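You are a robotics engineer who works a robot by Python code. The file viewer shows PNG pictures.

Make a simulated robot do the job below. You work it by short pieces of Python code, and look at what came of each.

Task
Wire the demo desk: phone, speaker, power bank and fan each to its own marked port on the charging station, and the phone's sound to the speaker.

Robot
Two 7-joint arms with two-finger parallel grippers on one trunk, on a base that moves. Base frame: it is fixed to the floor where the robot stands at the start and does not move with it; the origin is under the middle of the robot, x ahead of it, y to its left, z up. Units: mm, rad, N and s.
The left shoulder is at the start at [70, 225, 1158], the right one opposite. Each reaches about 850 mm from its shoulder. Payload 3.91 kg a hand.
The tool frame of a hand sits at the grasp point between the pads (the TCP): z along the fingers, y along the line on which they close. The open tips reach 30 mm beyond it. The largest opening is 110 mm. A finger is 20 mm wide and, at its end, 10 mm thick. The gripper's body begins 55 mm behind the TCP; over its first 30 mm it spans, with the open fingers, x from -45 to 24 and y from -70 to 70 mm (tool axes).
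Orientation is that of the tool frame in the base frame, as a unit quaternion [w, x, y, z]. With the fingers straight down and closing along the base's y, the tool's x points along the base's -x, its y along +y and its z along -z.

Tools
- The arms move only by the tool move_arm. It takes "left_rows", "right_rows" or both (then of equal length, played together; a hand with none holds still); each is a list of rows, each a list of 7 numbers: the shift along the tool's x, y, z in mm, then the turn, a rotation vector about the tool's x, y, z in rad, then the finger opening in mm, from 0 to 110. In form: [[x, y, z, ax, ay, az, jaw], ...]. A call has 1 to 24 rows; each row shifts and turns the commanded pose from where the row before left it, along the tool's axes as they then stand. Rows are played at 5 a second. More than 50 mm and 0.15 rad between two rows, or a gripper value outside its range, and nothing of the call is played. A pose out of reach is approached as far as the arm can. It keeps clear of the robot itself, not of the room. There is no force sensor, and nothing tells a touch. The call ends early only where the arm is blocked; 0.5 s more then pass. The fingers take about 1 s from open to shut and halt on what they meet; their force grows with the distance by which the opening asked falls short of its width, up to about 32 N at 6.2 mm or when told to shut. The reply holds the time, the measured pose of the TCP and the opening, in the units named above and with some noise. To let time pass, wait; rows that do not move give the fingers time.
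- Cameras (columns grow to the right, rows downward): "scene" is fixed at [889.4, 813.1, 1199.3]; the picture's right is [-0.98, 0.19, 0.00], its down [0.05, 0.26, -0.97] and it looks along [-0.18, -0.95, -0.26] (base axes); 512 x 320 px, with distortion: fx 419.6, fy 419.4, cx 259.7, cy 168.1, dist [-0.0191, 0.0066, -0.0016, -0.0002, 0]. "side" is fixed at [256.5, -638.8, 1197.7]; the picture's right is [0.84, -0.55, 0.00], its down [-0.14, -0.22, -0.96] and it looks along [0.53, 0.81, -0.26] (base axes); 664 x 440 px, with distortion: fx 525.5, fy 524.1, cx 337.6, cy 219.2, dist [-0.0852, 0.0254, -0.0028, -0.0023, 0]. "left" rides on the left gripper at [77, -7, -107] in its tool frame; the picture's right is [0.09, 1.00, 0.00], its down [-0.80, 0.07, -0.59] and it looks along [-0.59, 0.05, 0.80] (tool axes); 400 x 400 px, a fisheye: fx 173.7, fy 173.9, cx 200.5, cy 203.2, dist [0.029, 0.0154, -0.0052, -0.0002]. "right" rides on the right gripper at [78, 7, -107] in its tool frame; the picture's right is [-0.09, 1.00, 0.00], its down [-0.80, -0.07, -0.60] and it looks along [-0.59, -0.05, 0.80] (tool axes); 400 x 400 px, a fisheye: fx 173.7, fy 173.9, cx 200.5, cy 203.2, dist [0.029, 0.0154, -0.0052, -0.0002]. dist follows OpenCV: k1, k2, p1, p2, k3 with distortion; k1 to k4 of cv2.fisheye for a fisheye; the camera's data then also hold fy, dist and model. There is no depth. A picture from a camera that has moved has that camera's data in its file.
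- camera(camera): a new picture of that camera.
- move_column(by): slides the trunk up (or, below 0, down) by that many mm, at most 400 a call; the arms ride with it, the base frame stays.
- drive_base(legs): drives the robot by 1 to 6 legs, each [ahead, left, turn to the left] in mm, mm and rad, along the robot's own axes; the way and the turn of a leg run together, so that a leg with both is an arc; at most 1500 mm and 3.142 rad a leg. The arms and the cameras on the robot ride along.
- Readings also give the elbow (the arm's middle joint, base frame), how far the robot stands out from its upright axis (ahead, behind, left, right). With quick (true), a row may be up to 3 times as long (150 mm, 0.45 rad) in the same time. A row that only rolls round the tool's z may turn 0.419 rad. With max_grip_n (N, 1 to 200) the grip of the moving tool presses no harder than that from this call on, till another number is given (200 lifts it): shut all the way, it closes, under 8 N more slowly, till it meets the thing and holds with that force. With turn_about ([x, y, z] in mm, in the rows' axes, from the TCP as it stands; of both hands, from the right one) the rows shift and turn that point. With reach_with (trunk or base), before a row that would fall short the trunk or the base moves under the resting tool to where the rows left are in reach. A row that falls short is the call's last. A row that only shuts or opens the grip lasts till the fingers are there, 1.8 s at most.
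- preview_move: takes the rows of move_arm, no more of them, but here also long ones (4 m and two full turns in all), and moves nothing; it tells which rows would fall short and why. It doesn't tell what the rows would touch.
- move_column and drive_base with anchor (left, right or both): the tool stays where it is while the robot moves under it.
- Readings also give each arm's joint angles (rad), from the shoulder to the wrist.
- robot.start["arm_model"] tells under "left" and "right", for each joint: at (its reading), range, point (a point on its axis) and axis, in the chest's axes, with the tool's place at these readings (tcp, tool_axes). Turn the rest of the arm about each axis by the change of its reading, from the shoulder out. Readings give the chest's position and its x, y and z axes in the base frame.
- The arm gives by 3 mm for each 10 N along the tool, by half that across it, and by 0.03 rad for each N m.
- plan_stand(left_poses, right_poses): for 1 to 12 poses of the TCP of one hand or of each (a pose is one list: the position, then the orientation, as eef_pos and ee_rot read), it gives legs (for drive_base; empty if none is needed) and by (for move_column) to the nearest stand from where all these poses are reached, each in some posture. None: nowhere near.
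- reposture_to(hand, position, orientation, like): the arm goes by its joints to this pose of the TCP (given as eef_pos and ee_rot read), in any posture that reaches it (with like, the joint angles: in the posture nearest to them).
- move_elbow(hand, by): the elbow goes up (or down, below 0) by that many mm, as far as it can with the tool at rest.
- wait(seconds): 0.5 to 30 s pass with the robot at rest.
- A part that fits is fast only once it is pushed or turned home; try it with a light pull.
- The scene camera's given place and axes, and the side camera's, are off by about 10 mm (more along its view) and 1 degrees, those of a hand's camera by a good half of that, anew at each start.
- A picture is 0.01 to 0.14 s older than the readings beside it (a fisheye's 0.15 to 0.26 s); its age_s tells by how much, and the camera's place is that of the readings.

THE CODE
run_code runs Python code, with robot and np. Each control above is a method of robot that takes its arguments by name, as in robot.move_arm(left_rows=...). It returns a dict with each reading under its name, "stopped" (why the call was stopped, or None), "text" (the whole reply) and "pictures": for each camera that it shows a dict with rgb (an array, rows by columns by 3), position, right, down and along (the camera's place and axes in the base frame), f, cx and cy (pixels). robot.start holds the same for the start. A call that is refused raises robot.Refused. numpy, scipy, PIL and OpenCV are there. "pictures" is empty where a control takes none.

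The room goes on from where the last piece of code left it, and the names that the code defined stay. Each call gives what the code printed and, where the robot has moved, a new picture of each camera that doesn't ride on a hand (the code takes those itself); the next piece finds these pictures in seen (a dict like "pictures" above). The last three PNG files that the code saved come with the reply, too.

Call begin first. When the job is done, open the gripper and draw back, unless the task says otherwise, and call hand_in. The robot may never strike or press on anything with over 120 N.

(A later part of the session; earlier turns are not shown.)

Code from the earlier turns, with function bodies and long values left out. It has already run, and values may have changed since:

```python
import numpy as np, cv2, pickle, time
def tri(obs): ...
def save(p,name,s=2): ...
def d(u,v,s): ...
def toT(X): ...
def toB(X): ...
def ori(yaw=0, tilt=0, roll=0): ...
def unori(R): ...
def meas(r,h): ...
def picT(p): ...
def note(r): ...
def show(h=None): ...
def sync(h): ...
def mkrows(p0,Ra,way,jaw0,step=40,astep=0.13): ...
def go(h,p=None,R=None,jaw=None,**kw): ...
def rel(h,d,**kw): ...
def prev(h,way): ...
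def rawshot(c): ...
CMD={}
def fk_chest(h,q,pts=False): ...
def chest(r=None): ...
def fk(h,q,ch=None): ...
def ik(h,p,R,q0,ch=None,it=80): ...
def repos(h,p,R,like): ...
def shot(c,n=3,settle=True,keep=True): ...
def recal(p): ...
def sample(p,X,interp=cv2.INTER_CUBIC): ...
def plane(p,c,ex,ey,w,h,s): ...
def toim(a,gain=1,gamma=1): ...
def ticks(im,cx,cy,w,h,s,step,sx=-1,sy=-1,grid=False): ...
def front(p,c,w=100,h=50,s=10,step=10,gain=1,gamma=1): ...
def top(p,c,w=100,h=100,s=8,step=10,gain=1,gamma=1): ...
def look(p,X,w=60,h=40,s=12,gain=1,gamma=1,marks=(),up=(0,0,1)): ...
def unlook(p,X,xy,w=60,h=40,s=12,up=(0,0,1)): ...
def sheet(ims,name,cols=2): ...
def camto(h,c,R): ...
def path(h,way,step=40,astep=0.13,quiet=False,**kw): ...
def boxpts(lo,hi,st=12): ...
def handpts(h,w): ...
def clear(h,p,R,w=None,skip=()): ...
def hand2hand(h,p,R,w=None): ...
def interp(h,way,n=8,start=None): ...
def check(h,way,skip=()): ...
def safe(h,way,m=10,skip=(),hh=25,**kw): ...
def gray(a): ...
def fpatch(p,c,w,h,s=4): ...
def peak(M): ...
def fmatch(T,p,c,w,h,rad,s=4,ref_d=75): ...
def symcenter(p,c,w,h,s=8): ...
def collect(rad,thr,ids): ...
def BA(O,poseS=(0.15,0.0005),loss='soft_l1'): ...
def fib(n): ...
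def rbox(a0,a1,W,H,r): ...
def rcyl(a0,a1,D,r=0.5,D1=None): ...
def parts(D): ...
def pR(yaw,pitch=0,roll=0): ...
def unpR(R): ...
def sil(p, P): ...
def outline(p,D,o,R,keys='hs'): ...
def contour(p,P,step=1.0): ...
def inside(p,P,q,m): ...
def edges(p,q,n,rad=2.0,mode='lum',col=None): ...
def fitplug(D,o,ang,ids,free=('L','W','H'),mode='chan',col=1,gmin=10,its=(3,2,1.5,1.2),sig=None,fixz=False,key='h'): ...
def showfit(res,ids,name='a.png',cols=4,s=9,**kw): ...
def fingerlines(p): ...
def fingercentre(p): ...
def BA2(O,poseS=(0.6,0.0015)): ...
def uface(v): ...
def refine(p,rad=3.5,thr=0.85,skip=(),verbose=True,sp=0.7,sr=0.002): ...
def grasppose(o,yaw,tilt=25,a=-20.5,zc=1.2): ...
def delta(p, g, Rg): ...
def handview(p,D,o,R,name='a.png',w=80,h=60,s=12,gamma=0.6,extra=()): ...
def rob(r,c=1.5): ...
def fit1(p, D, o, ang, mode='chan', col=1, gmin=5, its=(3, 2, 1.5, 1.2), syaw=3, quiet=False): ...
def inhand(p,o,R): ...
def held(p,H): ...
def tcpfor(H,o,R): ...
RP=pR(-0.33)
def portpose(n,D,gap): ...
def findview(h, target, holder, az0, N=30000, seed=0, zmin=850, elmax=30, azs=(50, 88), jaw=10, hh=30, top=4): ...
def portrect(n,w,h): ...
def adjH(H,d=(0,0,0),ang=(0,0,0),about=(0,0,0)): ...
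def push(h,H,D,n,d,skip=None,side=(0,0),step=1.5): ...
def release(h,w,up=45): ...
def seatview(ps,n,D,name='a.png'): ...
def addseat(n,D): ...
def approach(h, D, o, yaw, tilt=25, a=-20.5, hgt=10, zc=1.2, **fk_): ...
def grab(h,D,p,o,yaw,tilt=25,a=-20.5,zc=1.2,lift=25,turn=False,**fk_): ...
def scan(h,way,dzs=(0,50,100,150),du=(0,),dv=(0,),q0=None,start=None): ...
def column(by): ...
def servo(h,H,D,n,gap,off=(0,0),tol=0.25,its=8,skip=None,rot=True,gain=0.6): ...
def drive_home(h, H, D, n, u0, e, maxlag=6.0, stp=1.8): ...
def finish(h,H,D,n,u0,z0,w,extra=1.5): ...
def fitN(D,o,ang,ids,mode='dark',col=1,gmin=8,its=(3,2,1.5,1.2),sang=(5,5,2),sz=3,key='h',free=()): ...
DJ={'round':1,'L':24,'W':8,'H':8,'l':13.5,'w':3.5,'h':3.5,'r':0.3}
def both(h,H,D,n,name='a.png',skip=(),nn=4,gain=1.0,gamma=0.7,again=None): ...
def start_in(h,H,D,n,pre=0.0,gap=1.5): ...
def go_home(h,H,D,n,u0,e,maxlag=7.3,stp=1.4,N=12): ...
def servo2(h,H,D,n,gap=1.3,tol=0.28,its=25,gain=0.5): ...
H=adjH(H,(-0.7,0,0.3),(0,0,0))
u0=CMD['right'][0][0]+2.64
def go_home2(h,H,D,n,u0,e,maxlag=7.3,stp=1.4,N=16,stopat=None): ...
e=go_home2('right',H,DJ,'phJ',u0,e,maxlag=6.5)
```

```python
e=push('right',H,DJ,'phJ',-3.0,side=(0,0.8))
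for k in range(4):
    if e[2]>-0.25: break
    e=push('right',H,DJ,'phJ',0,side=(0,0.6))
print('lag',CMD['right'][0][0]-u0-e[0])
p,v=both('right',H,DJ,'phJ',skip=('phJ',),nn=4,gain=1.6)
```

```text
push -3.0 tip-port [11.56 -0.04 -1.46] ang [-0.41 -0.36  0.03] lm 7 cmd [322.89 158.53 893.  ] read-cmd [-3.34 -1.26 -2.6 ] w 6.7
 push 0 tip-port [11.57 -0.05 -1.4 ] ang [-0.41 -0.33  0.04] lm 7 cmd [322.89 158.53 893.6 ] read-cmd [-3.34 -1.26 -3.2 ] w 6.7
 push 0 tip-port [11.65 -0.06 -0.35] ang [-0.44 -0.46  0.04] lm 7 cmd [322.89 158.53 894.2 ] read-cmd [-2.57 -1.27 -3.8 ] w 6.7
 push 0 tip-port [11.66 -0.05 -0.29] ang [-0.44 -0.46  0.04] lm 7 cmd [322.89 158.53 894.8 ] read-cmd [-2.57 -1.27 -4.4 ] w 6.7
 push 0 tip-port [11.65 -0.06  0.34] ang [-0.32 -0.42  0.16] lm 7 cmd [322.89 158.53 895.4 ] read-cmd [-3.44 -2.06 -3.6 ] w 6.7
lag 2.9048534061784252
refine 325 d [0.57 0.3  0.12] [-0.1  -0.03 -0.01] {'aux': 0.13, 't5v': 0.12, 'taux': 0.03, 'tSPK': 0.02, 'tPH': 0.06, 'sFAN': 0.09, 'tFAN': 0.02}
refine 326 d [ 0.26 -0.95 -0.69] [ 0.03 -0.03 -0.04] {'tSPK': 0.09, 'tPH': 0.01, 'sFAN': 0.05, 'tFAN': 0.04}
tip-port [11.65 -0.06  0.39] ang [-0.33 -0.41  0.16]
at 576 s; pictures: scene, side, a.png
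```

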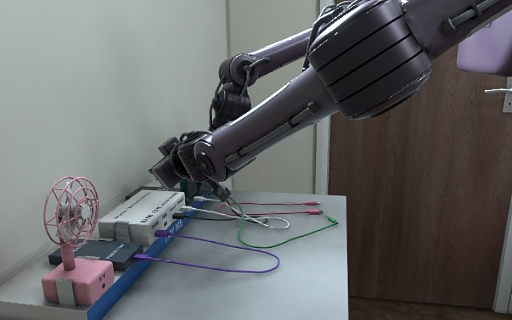

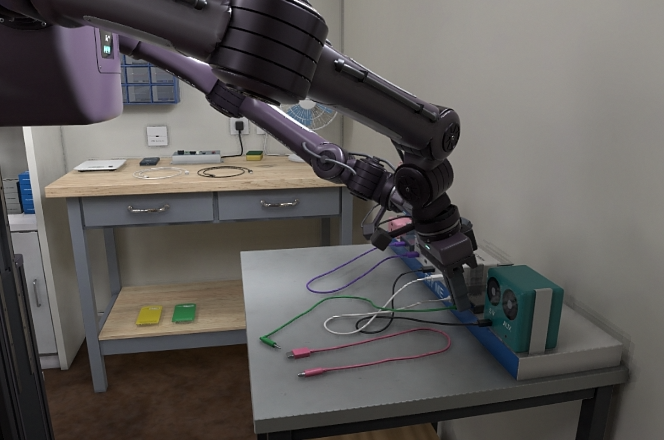

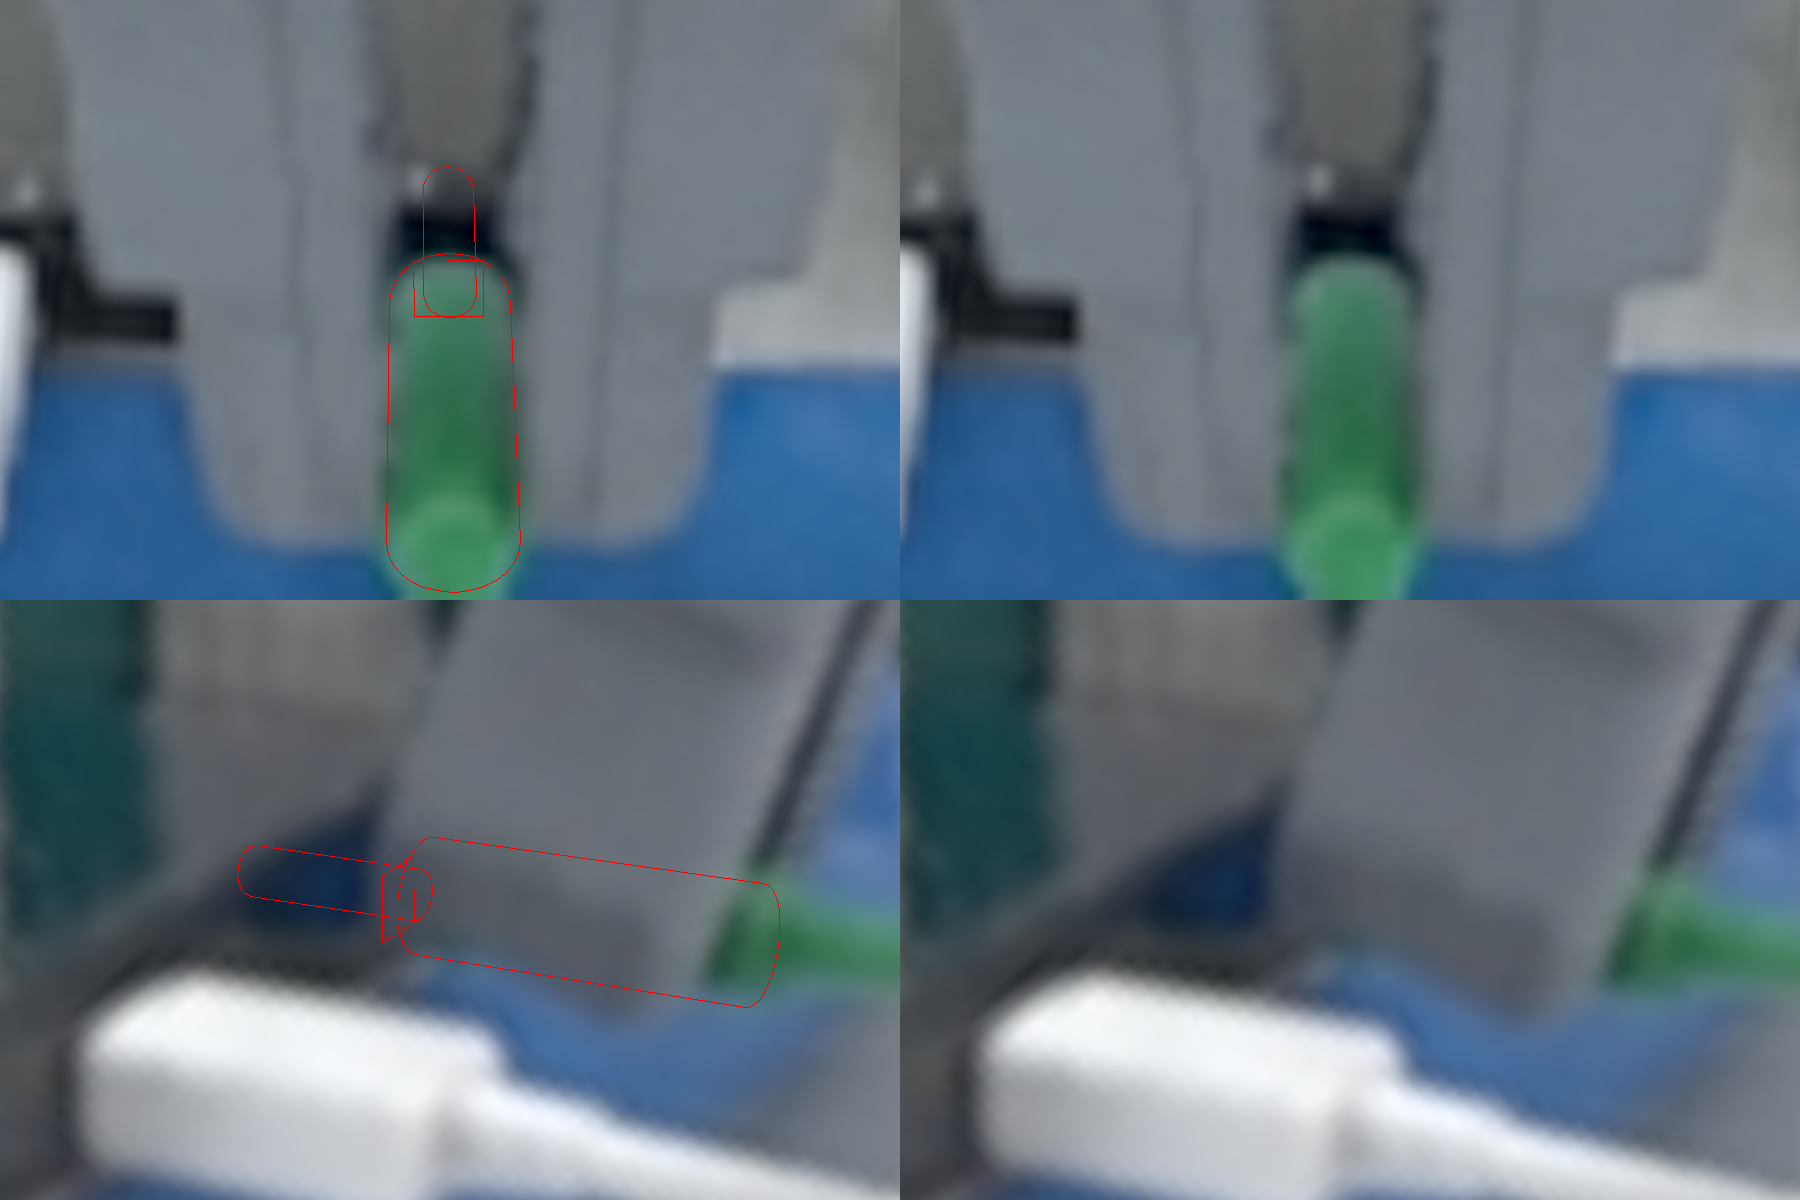

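```python
e=push('right',H,DJ,'phJ',1.2,side=(0,-1.2))
for k in range(5):
    last=e[0]
    e=push('right',H,DJ,'phJ',1.2,side=(0,float(np.clip(-0.7*(e[2]+0.25),-0.5,0.5)))); lag=CMD['right'][0][0]-u0-e[0]; print('  lag',lag)
    if e[0]-last>1.5 or lag>7.3: break
p,v=both('right',H,DJ,'phJ',skip=('phJ',),nn=4,gain=1.6)
```

```text
push 1.2 tip-port [11.66 -0.05  0.36] ang [-0.46 -0.55  0.02] lm 7 cmd [324.09 158.52 894.2 ] read-cmd [-4.59 -1.92 -2.4 ] w 6.7
right t 577.4 pos [319.54 156.51 891.7 ] ori [-0.36 19.62 -0.11] w 6.7 | err [-5.75 -2.01 -2.07] [-0.11  0.55 -0.03] q [ 1.24  0.42 -1.65  1.07 -0.95 -0.36  2.14]
 push 1.2 tip-port [11.74 -0.04  0.21] ang [-0.34 -0.64  0.04] lm 7 cmd [325.29 158.51 893.77] read-cmd [-5.66 -1.97 -2.07] w 6.7
  lag 5.218397346468617
 push 1.2 tip-port [13.87 -0.   -0.3 ] ang [-0.38 -0.54  0.02] lm 7 cmd [326.49 158.51 893.45] read-cmd [-4.41 -0.   -2.65] w 6.7
  lag 4.287587495306736
refine 330 d [ 0.7  -0.95 -0.19] [-0.05 -0.02 -0.02] {'aux': 0.08, 't5v': 0.09, 'taux': 0.01, 'tSPK': 0.03, 'tPH': 0.02, 'sFAN': 0.06, 'tFAN': 0.06}
refine 331 d [ 0.13 -0.54 -1.03] [ 0.05 -0.03 -0.05] {'tSPK': 0.09, 'tPH': 0.02, 'sFAN': 0.06, 'tFAN': 0.03}
tip-port [13.87 -0.01 -0.31] ang [-0.38 -0.54  0.02]
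at 580 s; pictures: scene, side, a.png
```

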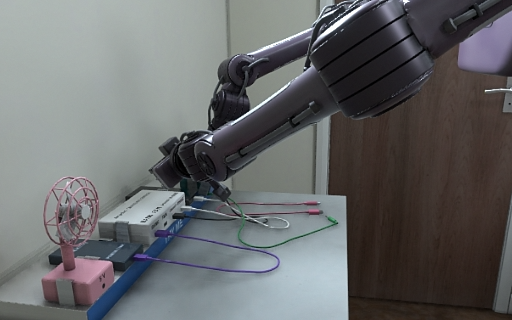

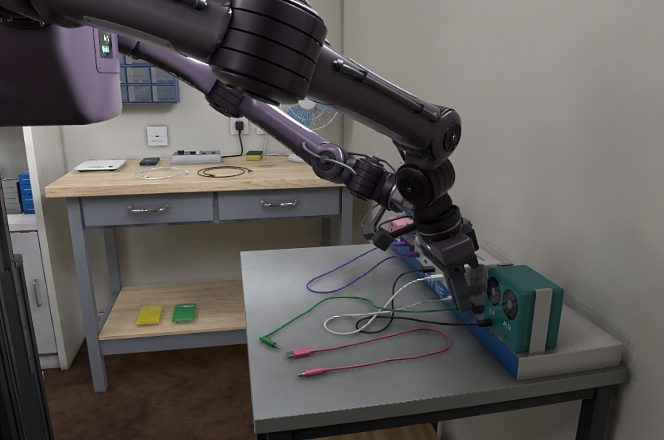

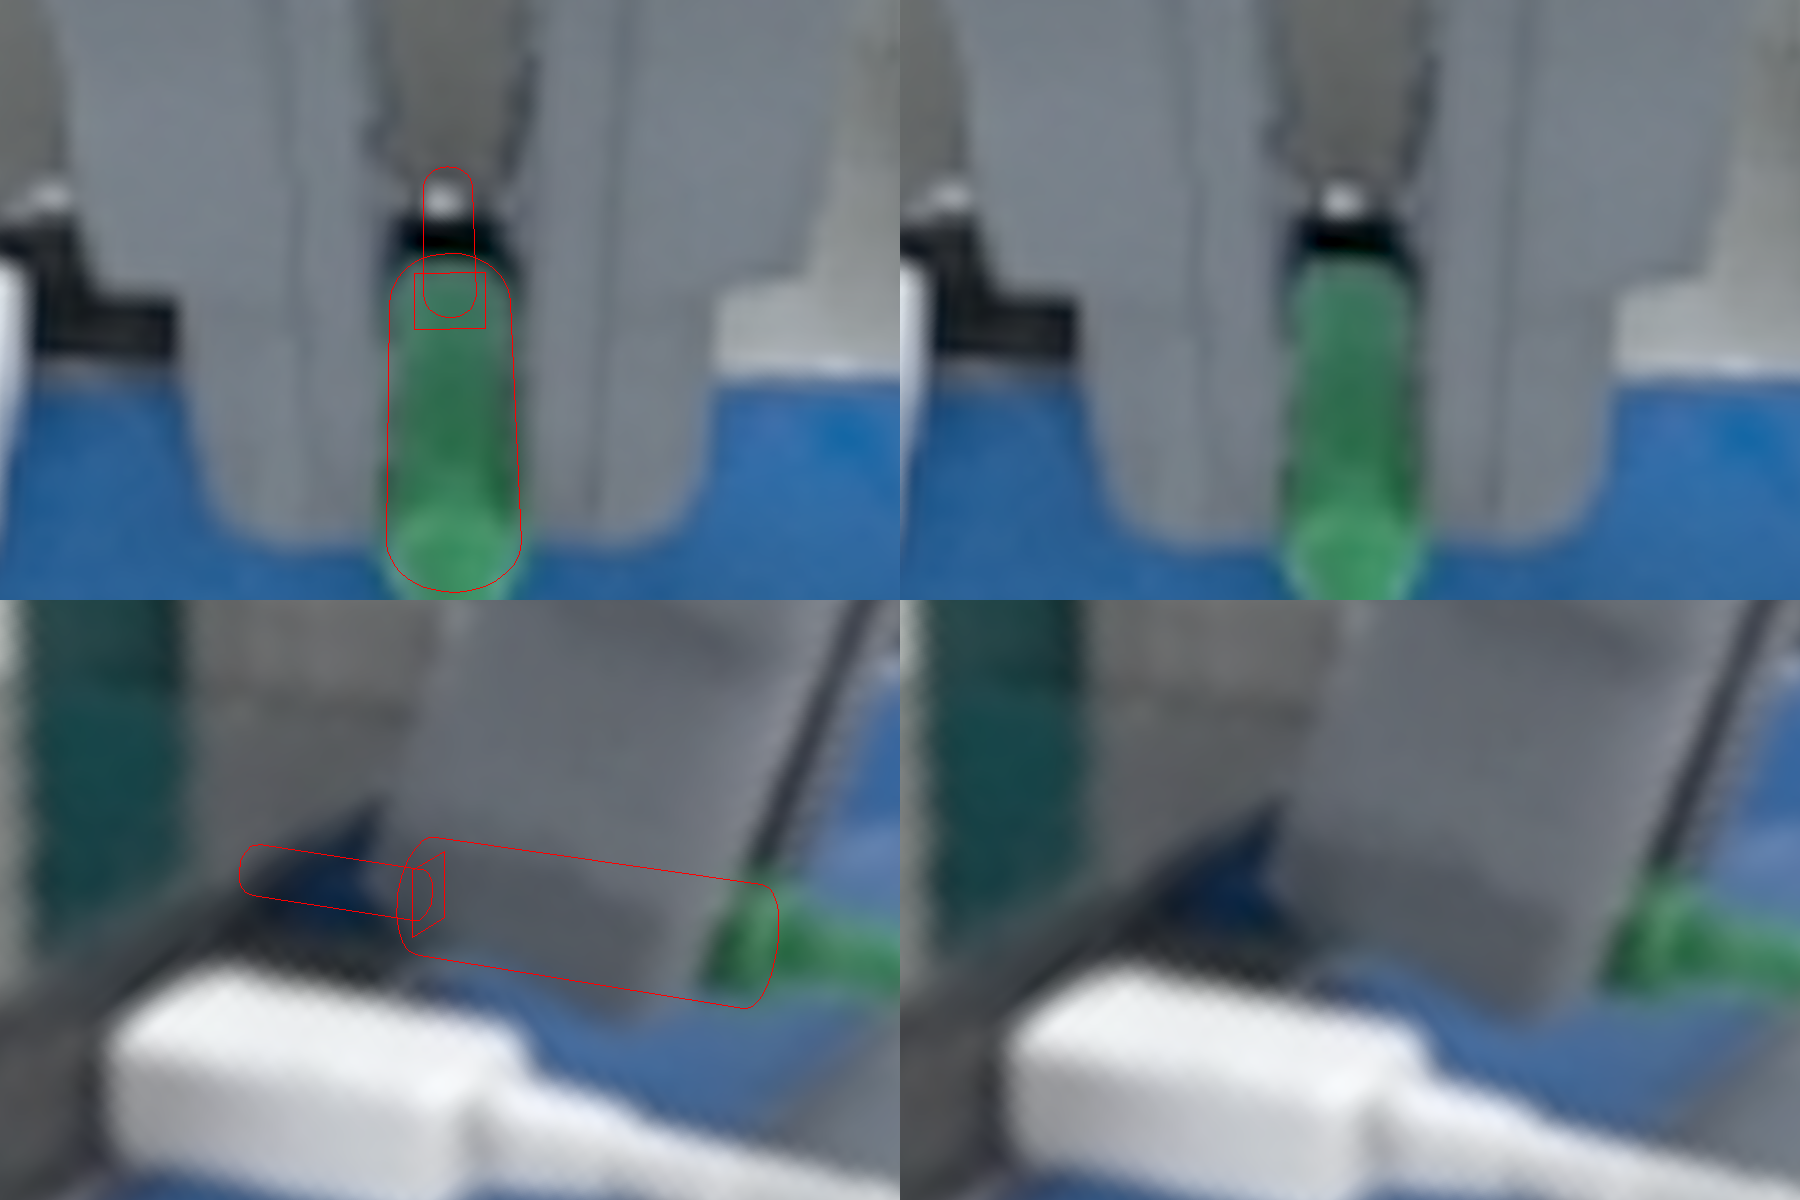

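```python
e=push('right',H,DJ,'phJ',1.2)
p,v=finish('right',H,DJ,'phJ',u0+0.5,893.6,17,extra=1.2)
```

```text
push 1.2 tip-port [14.73 -0.05 -0.4 ] ang [-0.28 -0.54  0.06] lm 7 cmd [327.69 158.5  893.45] read-cmd [-4.47 -2.55 -2.15] w 6.7
right t 581.0 pos [323.53 157.04 891.1 ] ori [-0.36 19.62 -0.11] w 6.7 | err [-5.36 -1.45 -2.35] [-0.11  0.55 -0.03] q [ 1.24  0.41 -1.65  1.04 -0.95 -0.35  2.13]
 push 1.2 tip-port [15.54 -0.09 -0.36] ang [-0.29 -0.56  0.06] lm 7 cmd [328.89 158.49 893.45] read-cmd [-5.14 -1.47 -2.35] w 6.7
 push -4.515727644152946 tip-port [15.5  -0.07 -0.17] ang [-0.45 -0.01  0.15] lm 7 cmd [324.37 158.52 893.6 ] read-cmd [-0.84 -1.48 -2.6 ] w 6.7
 push -1.8 tip-port [15.53 -0.05  0.43] ang [-0.58  0.33  0.12] lm 7 cmd [322.57 158.53 893.9 ] read-cmd [ 0.79 -1.34 -2.5 ] w 6.7
after pull -0.01
refine 336 d [0.89 1.06 0.05] [-0.08 -0.04  0.13] {'aux': 0.09, 'taux': 0.05, 'tSPK': 0.05, 'sFAN': 0.07, 'tFAN': 0.05}
refine 337 d [ 0.19 -0.55 -1.11] [ 0.04 -0.03 -0.05] {'tSPK': 0.11, 'tPH': 0.01, 'sFAN': 0.06, 'tFAN': 0.03}
at 588 s; pictures: scene, side, a.png
```

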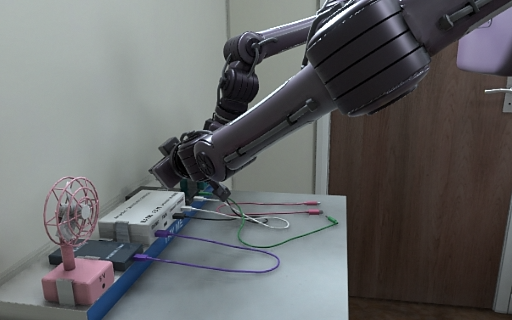

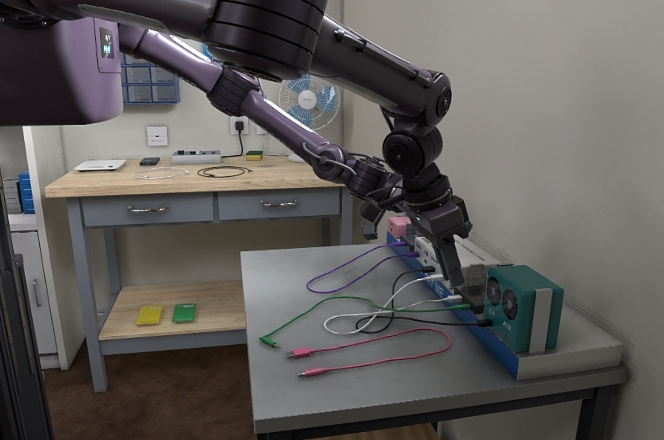

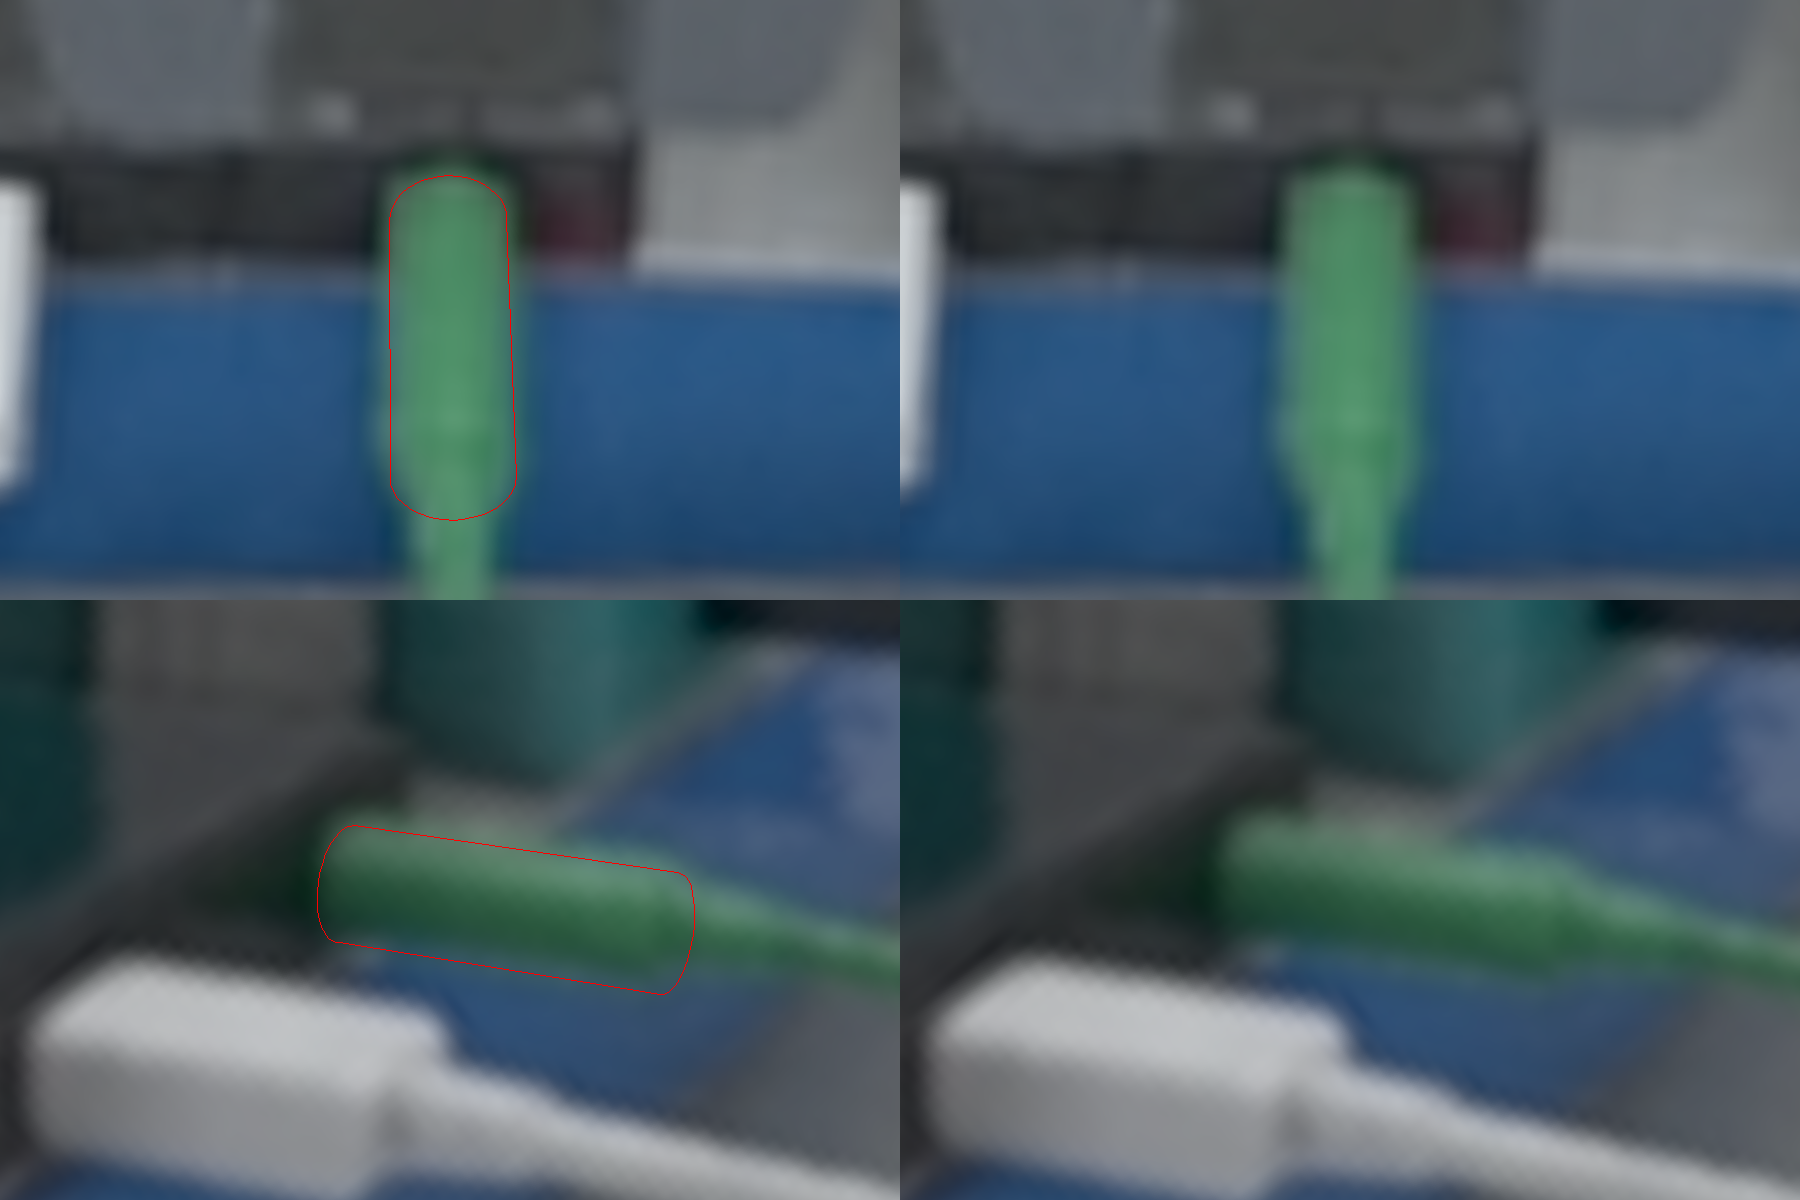

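```python
pA,vA=p,v
print(CMD['right'][0])
tR=CMD['right'][1]
tgt=np.array([321.0,158.6,893.7])
go('right',tgt-tR[:,2]*12,tR,17,step=10,quiet=True)
go('right',tgt,tR,17,step=4,quiet=True)
e=push('right',H,DJ,'phJ',0)
p,v=both('right',H,DJ,'phJ',skip=('phJ',),nn=4,gain=1.6)
```

```text
[304.57 158.52 938.6 ]
 push 0 tip-port [12.78 -0.61  1.  ] ang [-0.55 -0.05  0.1 ] lm 7 cmd [321.  158.6 893.7] read-cmd [-1.14 -3.15 -1.9 ] w 16.5
refine 339 d [ 1.02  0.03 -0.21] [ 0.03 -0.04 -0.04] {'aux': 0.16, 't5v': 0.11, 'taux': 0.03, 'tSPK': 0.05, 'tPH': 0.01, 'sFAN': 0.1, 'tFAN': 0.01}
refine 340 d [-0.71 -1.45 -0.8 ] [ 0.03  0.01 -0.05] {'tSPK': 0.11, 'tPH': 0.03, 'sFAN': 0.06, 'tFAN': 0.04}
tip-port [12.85 -0.76  1.07] ang [-0.56 -0.05  0.1 ]
at 592 s; pictures: scene, side, a.png
```

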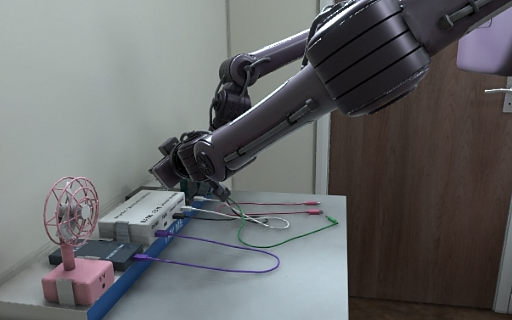

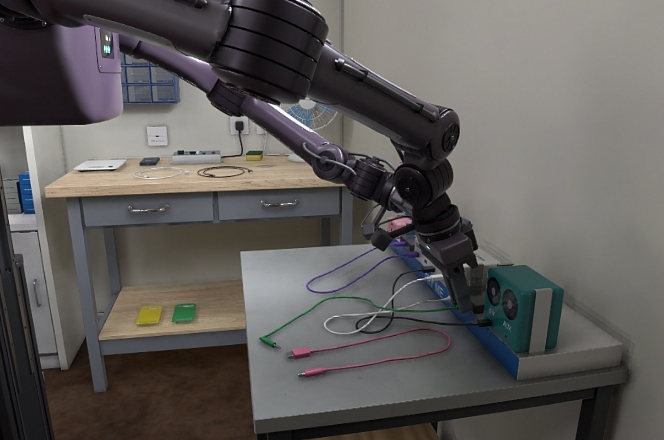

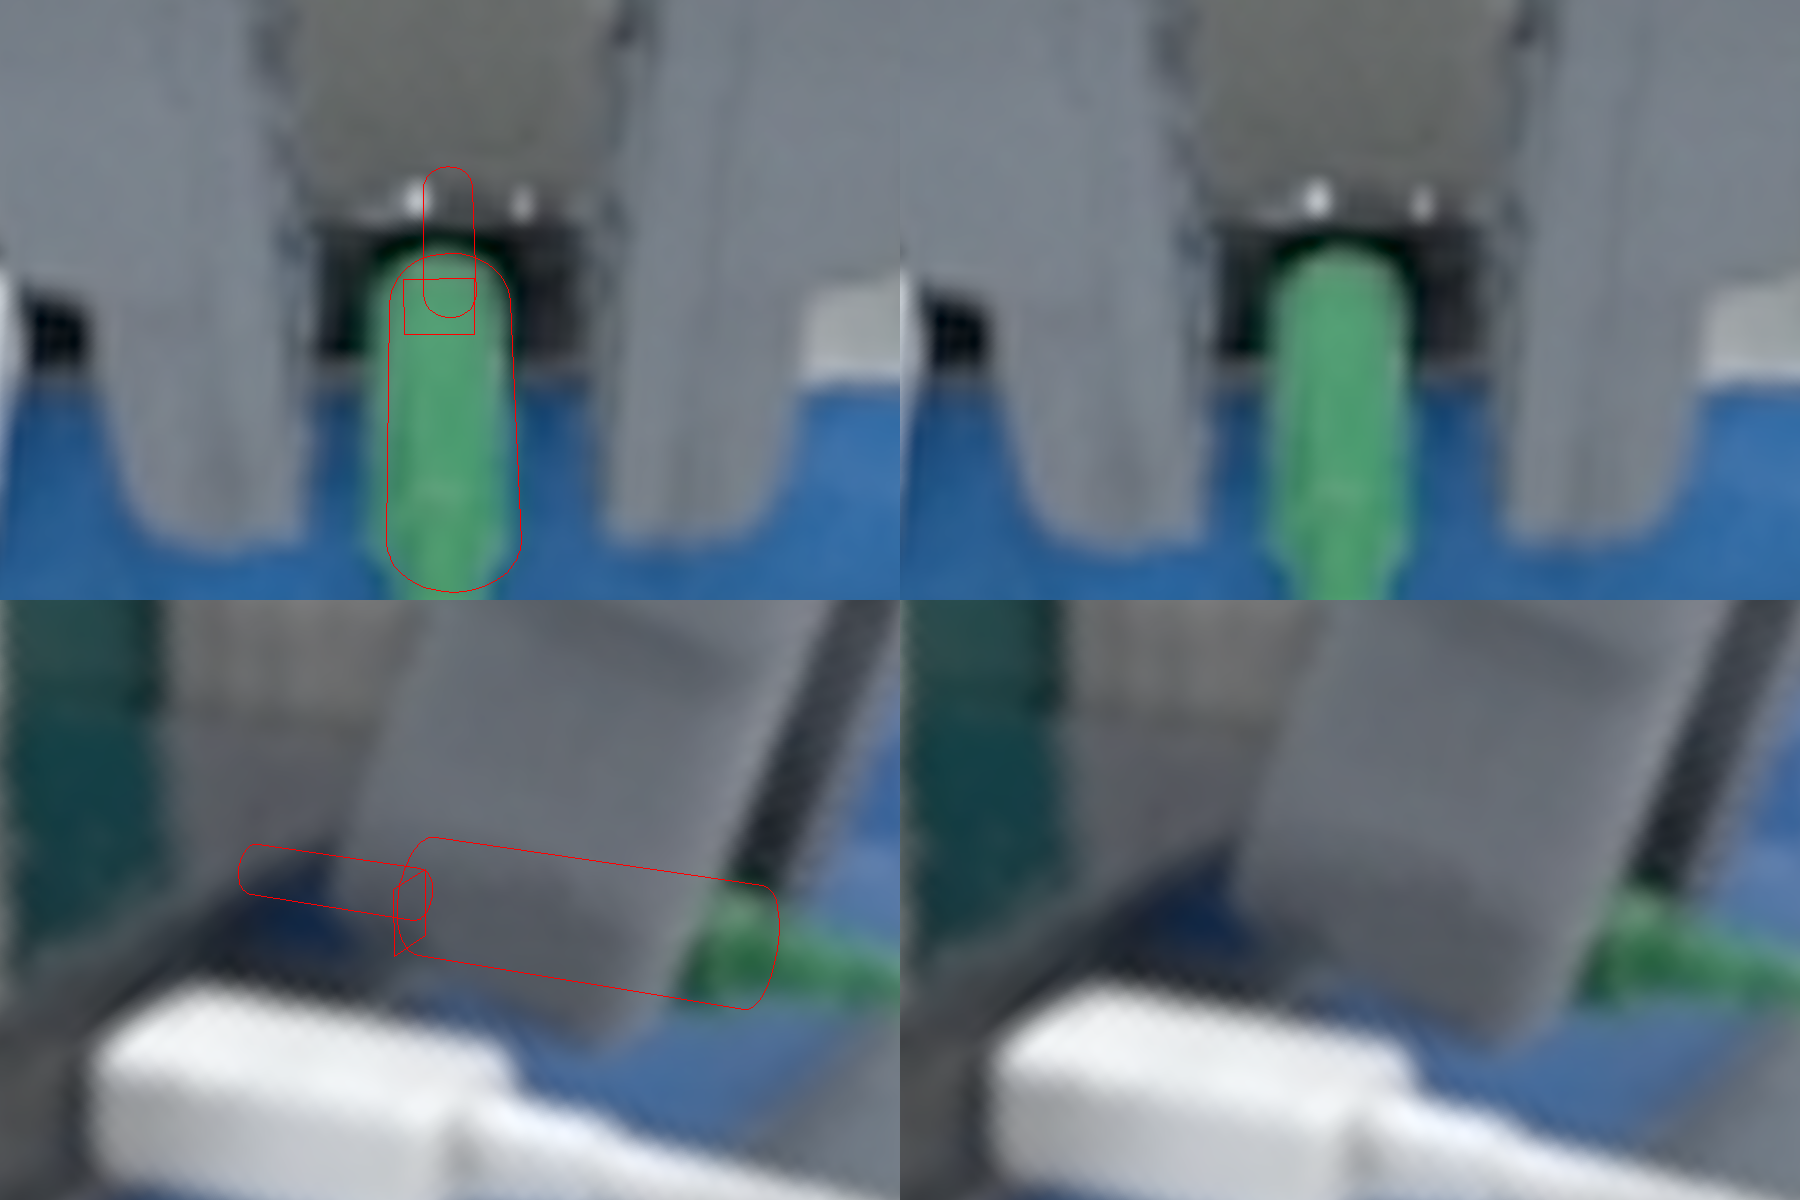

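```python
e=push('right',H,DJ,'phJ',-0.7,side=(0.4,-0.9))
go('right',CMD['right'][0],CMD['right'][1],0,quiet=True)
e=push('right',H,DJ,'phJ',0); e0=e.copy(); c0=CMD['right'][0].copy()
pB,vB=both('right',H,DJ,'phJ',name='b.png',skip=('phJ',),nn=4,gain=1.6)
for k in range(6):
    e=push('right',H,DJ,'phJ',1.3,side=(0,float(np.clip(-0.5*(e[2]-e0[2]),-0.3,0.3))-0.1)); lag=CMD['right'][0][0]-c0[0]-(e[0]-e0[0]); print('  lag',lag)
    if lag>6.0: break
p,v=both('right',H,DJ,'phJ',skip=('phJ',),nn=4,gain=1.6)
```

```text
push -0.7 tip-port [12.35  0.07 -0.49] ang [-0.55  0.07  0.09] lm 7 cmd [320.3 159.  892.8] read-cmd [ 0.72 -2.44 -2.3 ] w 16.5
 push 0 tip-port [12.48 -0.05 -0.73] ang [-0.63 -0.01  0.03] lm 7 cmd [320.3 159.  892.8] read-cmd [ 0.81 -2.4  -2.5 ] w 6.8
refine 343 d [ 0.31 -0.19 -0.14] [ 0.03 -0.02 -0.06] {'aux': 0.11, 't5v': 0.15, 'taux': 0.02, 'tSPK': 0.05, 'tPH': 0.03, 'sFAN': 0.07, 'tFAN': 0.03}
refine 344 d [-0.66 -1.4  -0.77] [ 0.03  0.01 -0.05] {'tSPK': 0.11, 'tPH': 0.03, 'sFAN': 0.05, 'tFAN': 0.04}
tip-port [12.49 -0.05 -0.73] ang [-0.63 -0.01  0.03]
 push 1.3 tip-port [12.5  -0.09 -0.79] ang [-0.51 -0.31  0.11] lm 7 cmd [321.6 159.  892.7] read-cmd [-0.32 -2.54 -2.3 ] w 6.8
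  lag 1.2792186687074771
 push 1.3 tip-port [12.5  -0.08 -0.82] ang [-0.51 -0.36  0.09] lm 7 cmd [322.9  158.99 892.63] read-cmd [-1.62 -2.53 -2.23] w 6.8
  lag 2.5796566069914544
 push 1.3 tip-port [12.48  0.01 -0.93] ang [-0.56 -0.45  0.01] lm 7 cmd [324.2  158.98 892.57] read-cmd [-2.83 -2.49 -2.27] w 6.8
  lag 3.907384090090259
 push 1.3 tip-port [12.8  -0.05 -1.36] ang [-0.53 -0.58 -0.04] lm 7 cmd [325.5  158.97 892.57] read-cmd [-4.   -2.   -0.47] w 6.8
  lag 4.88235227820331
 push 1.3 tip-port [13.24 -0.09 -1.56] ang [-0.44 -0.83 -0.05] lm 7 cmd [326.8  158.97 892.77] read-cmd [-4.85 -2.02 -0.67] w 6.8
  lag 5.741099543318333
right t 599.9 pos [322.82 157.19 889.  ] ori [-0.36 19.05 -0.23] w 6.8 | err [-5.28 -1.77 -3.97] [-0.22  1.12 -0.03] q [ 1.24  0.4  -1.65  1.03 -0.95 -0.34  2.13]
 push 1.3 tip-port [13.45 -0.06 -1.76] ang [-0.36 -1.18 -0.08] lm 7 cmd [328.1  158.96 892.97] read-cmd [-5.09 -1.7  -4.07] w 6.8
  lag 6.83771527787585
refine 351 d [-1.05 -0.39  0.08] [-0.01 -0.02  0.03] {'aux': 0.09, 't5v': 0.08, 'taux': 0.04, 'tSPK': 0.05, 'tPH': 0.03, 'sFAN': 0.07, 'tFAN': 0.04}
refine 352 d [ 0.38 -0.61 -0.12] [ 0.05 -0.03 -0.05] {'tSPK': 0.09, 'tPH': 0.01, 'sFAN': 0.07, 'tFAN': 0.03}
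tip-port [13.63  0.   -1.82] ang [-0.32 -1.17 -0.04]
at 601 s; pictures: scene, side, b.png, a.png
```

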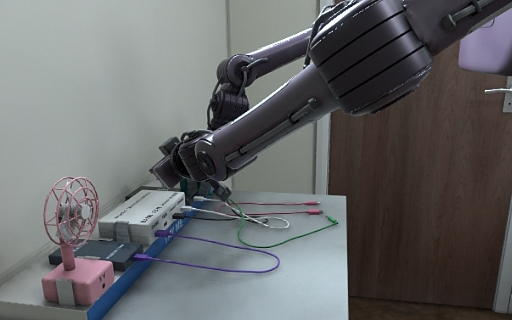

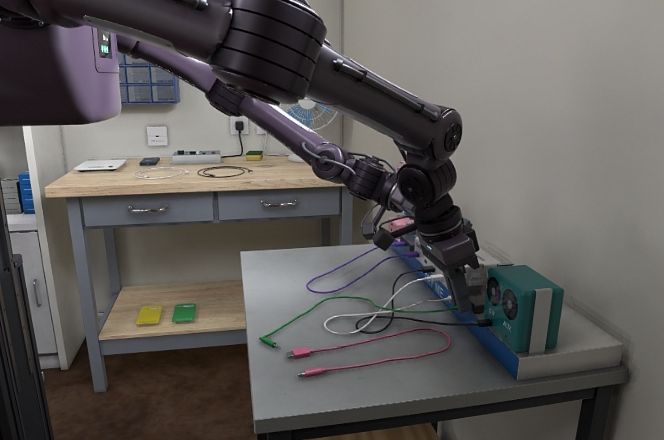

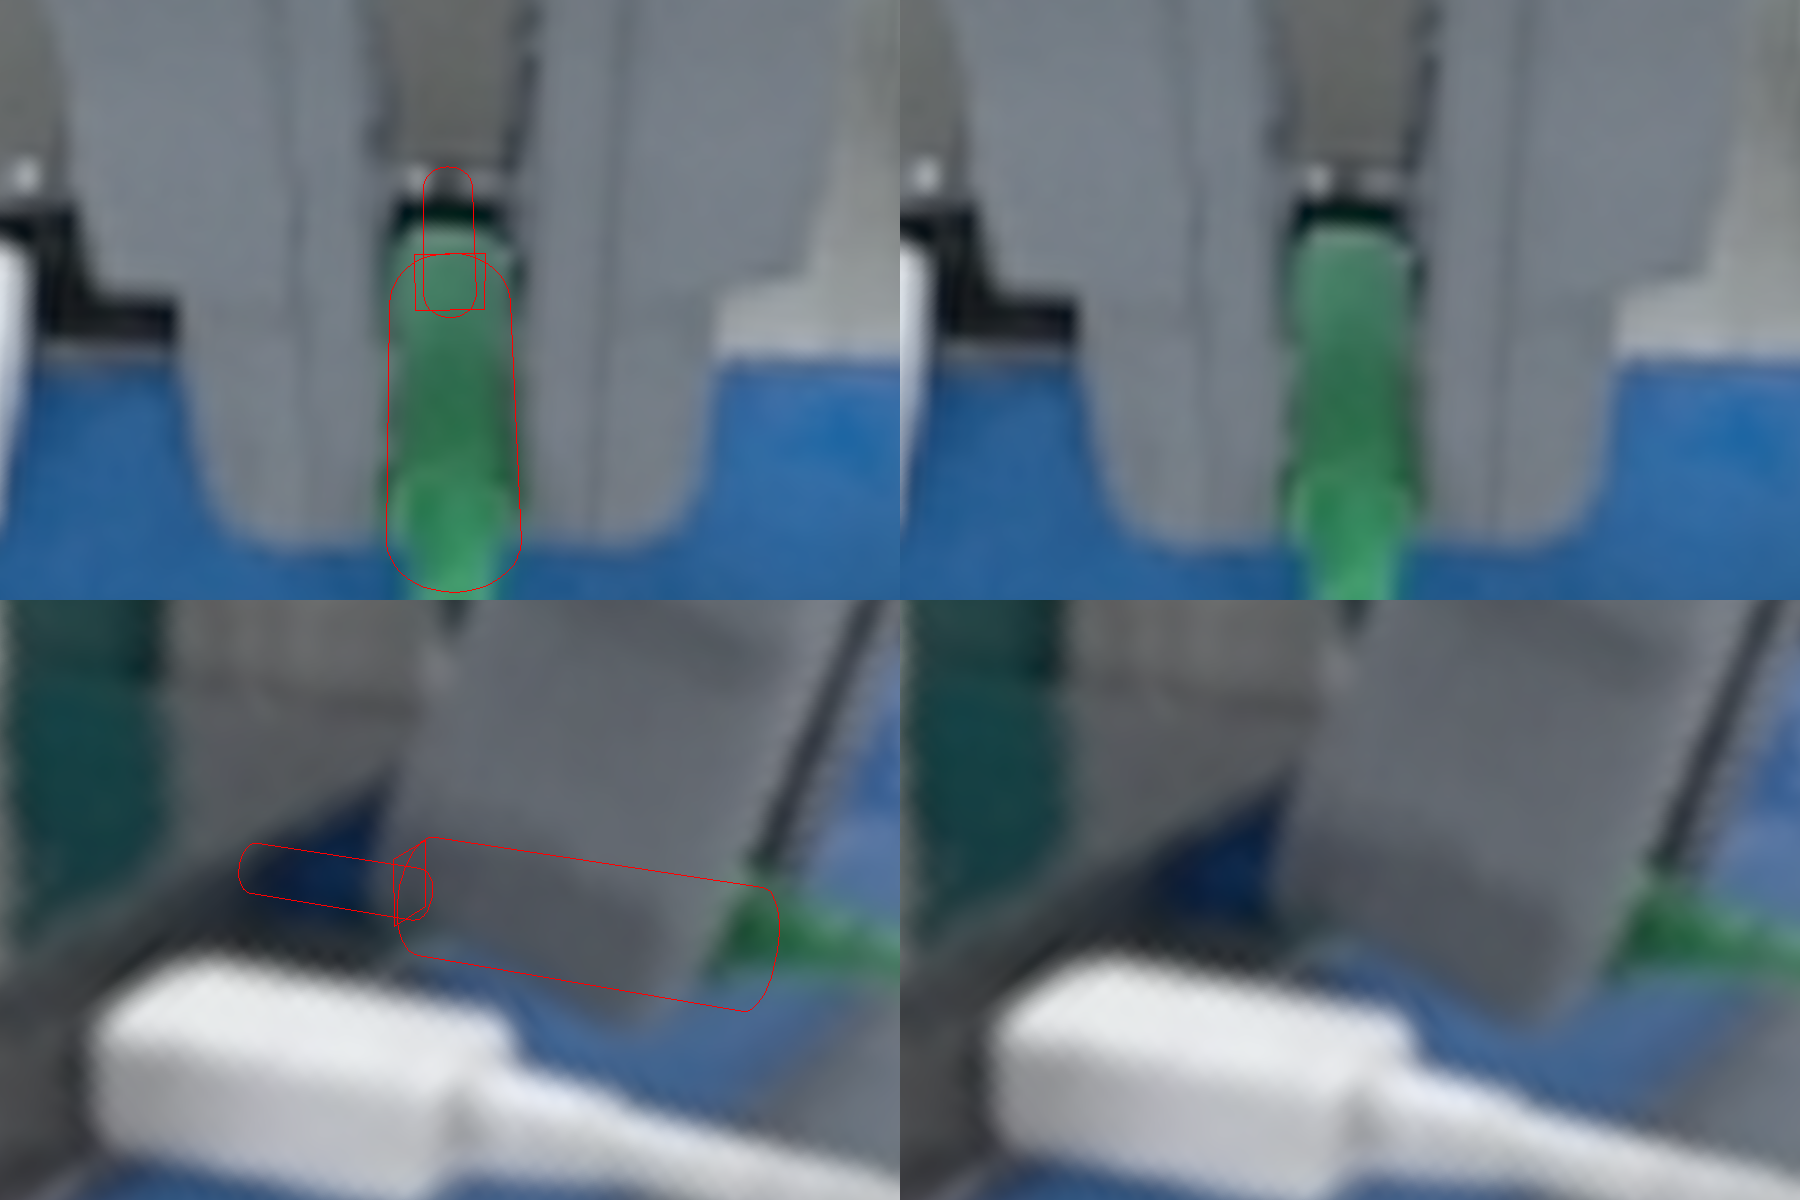

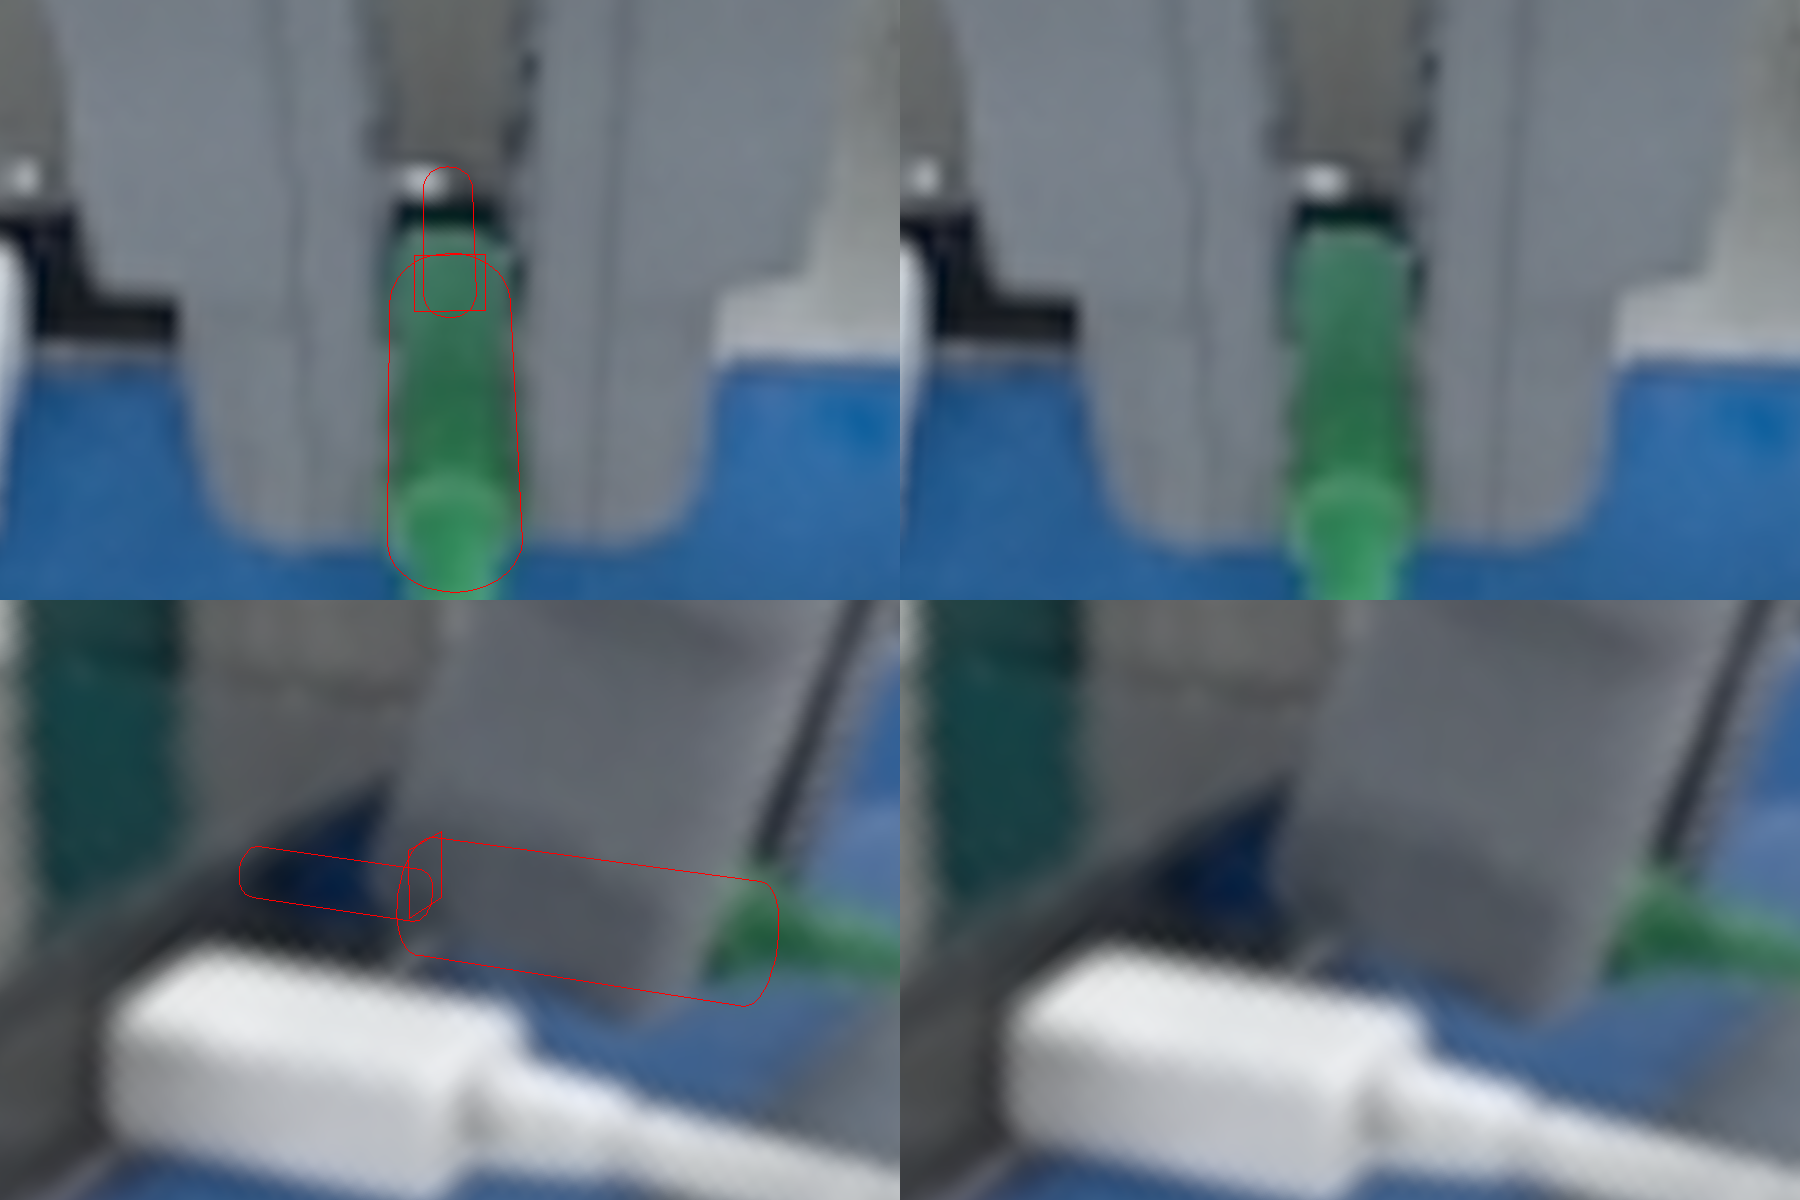

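```python
e=push('right',H,DJ,'phJ',c0[0]+1.1-CMD['right'][0][0],side=(0,-0.6)); d0=e[0]
e=push('right',H,DJ,'phJ',-2.0); print('pull',e[0]-d0)
go('right',CMD['right'][0]+RP@[2.0,0,0],step=1.5,quiet=True)
release('right',17)
p=refine(shot('right'));v=refine(shot('left',settle=False)); seatview([p,v],'phJ',DJ)
```

```text
push -6.699870626293205 tip-port [13.87 -0.05 -1.45] ang [-0.6  -0.16  0.05] lm 7 cmd [321.4  159.   892.37] read-cmd [ 1.48 -1.68 -3.67] w 6.8
 push -2.0 tip-port [13.89 -0.1  -1.18] ang [-0.59  0.17  0.09] lm 7 cmd [319.4  159.01 892.37] read-cmd [ 3.29 -1.77 -3.57] w 6.8
pull 0.011850373920665902
refine 355 d [0.27 0.47 0.55] [ 0.06 -0.04  0.03] {'aux': 0.09, 't5v': 0.11, 'taux': 0.03, 'sFAN': 0.11, 'tFAN': 0.07}
refine 356 d [-0.33 -1.11 -0.82] [ 0.02  0.   -0.02] {'tSPK': 0.09, 'tPH': 0.02, 'sFAN': 0.01, 'tFAN': 0.05}
at 608 s; pictures: scene, side, a.png
```

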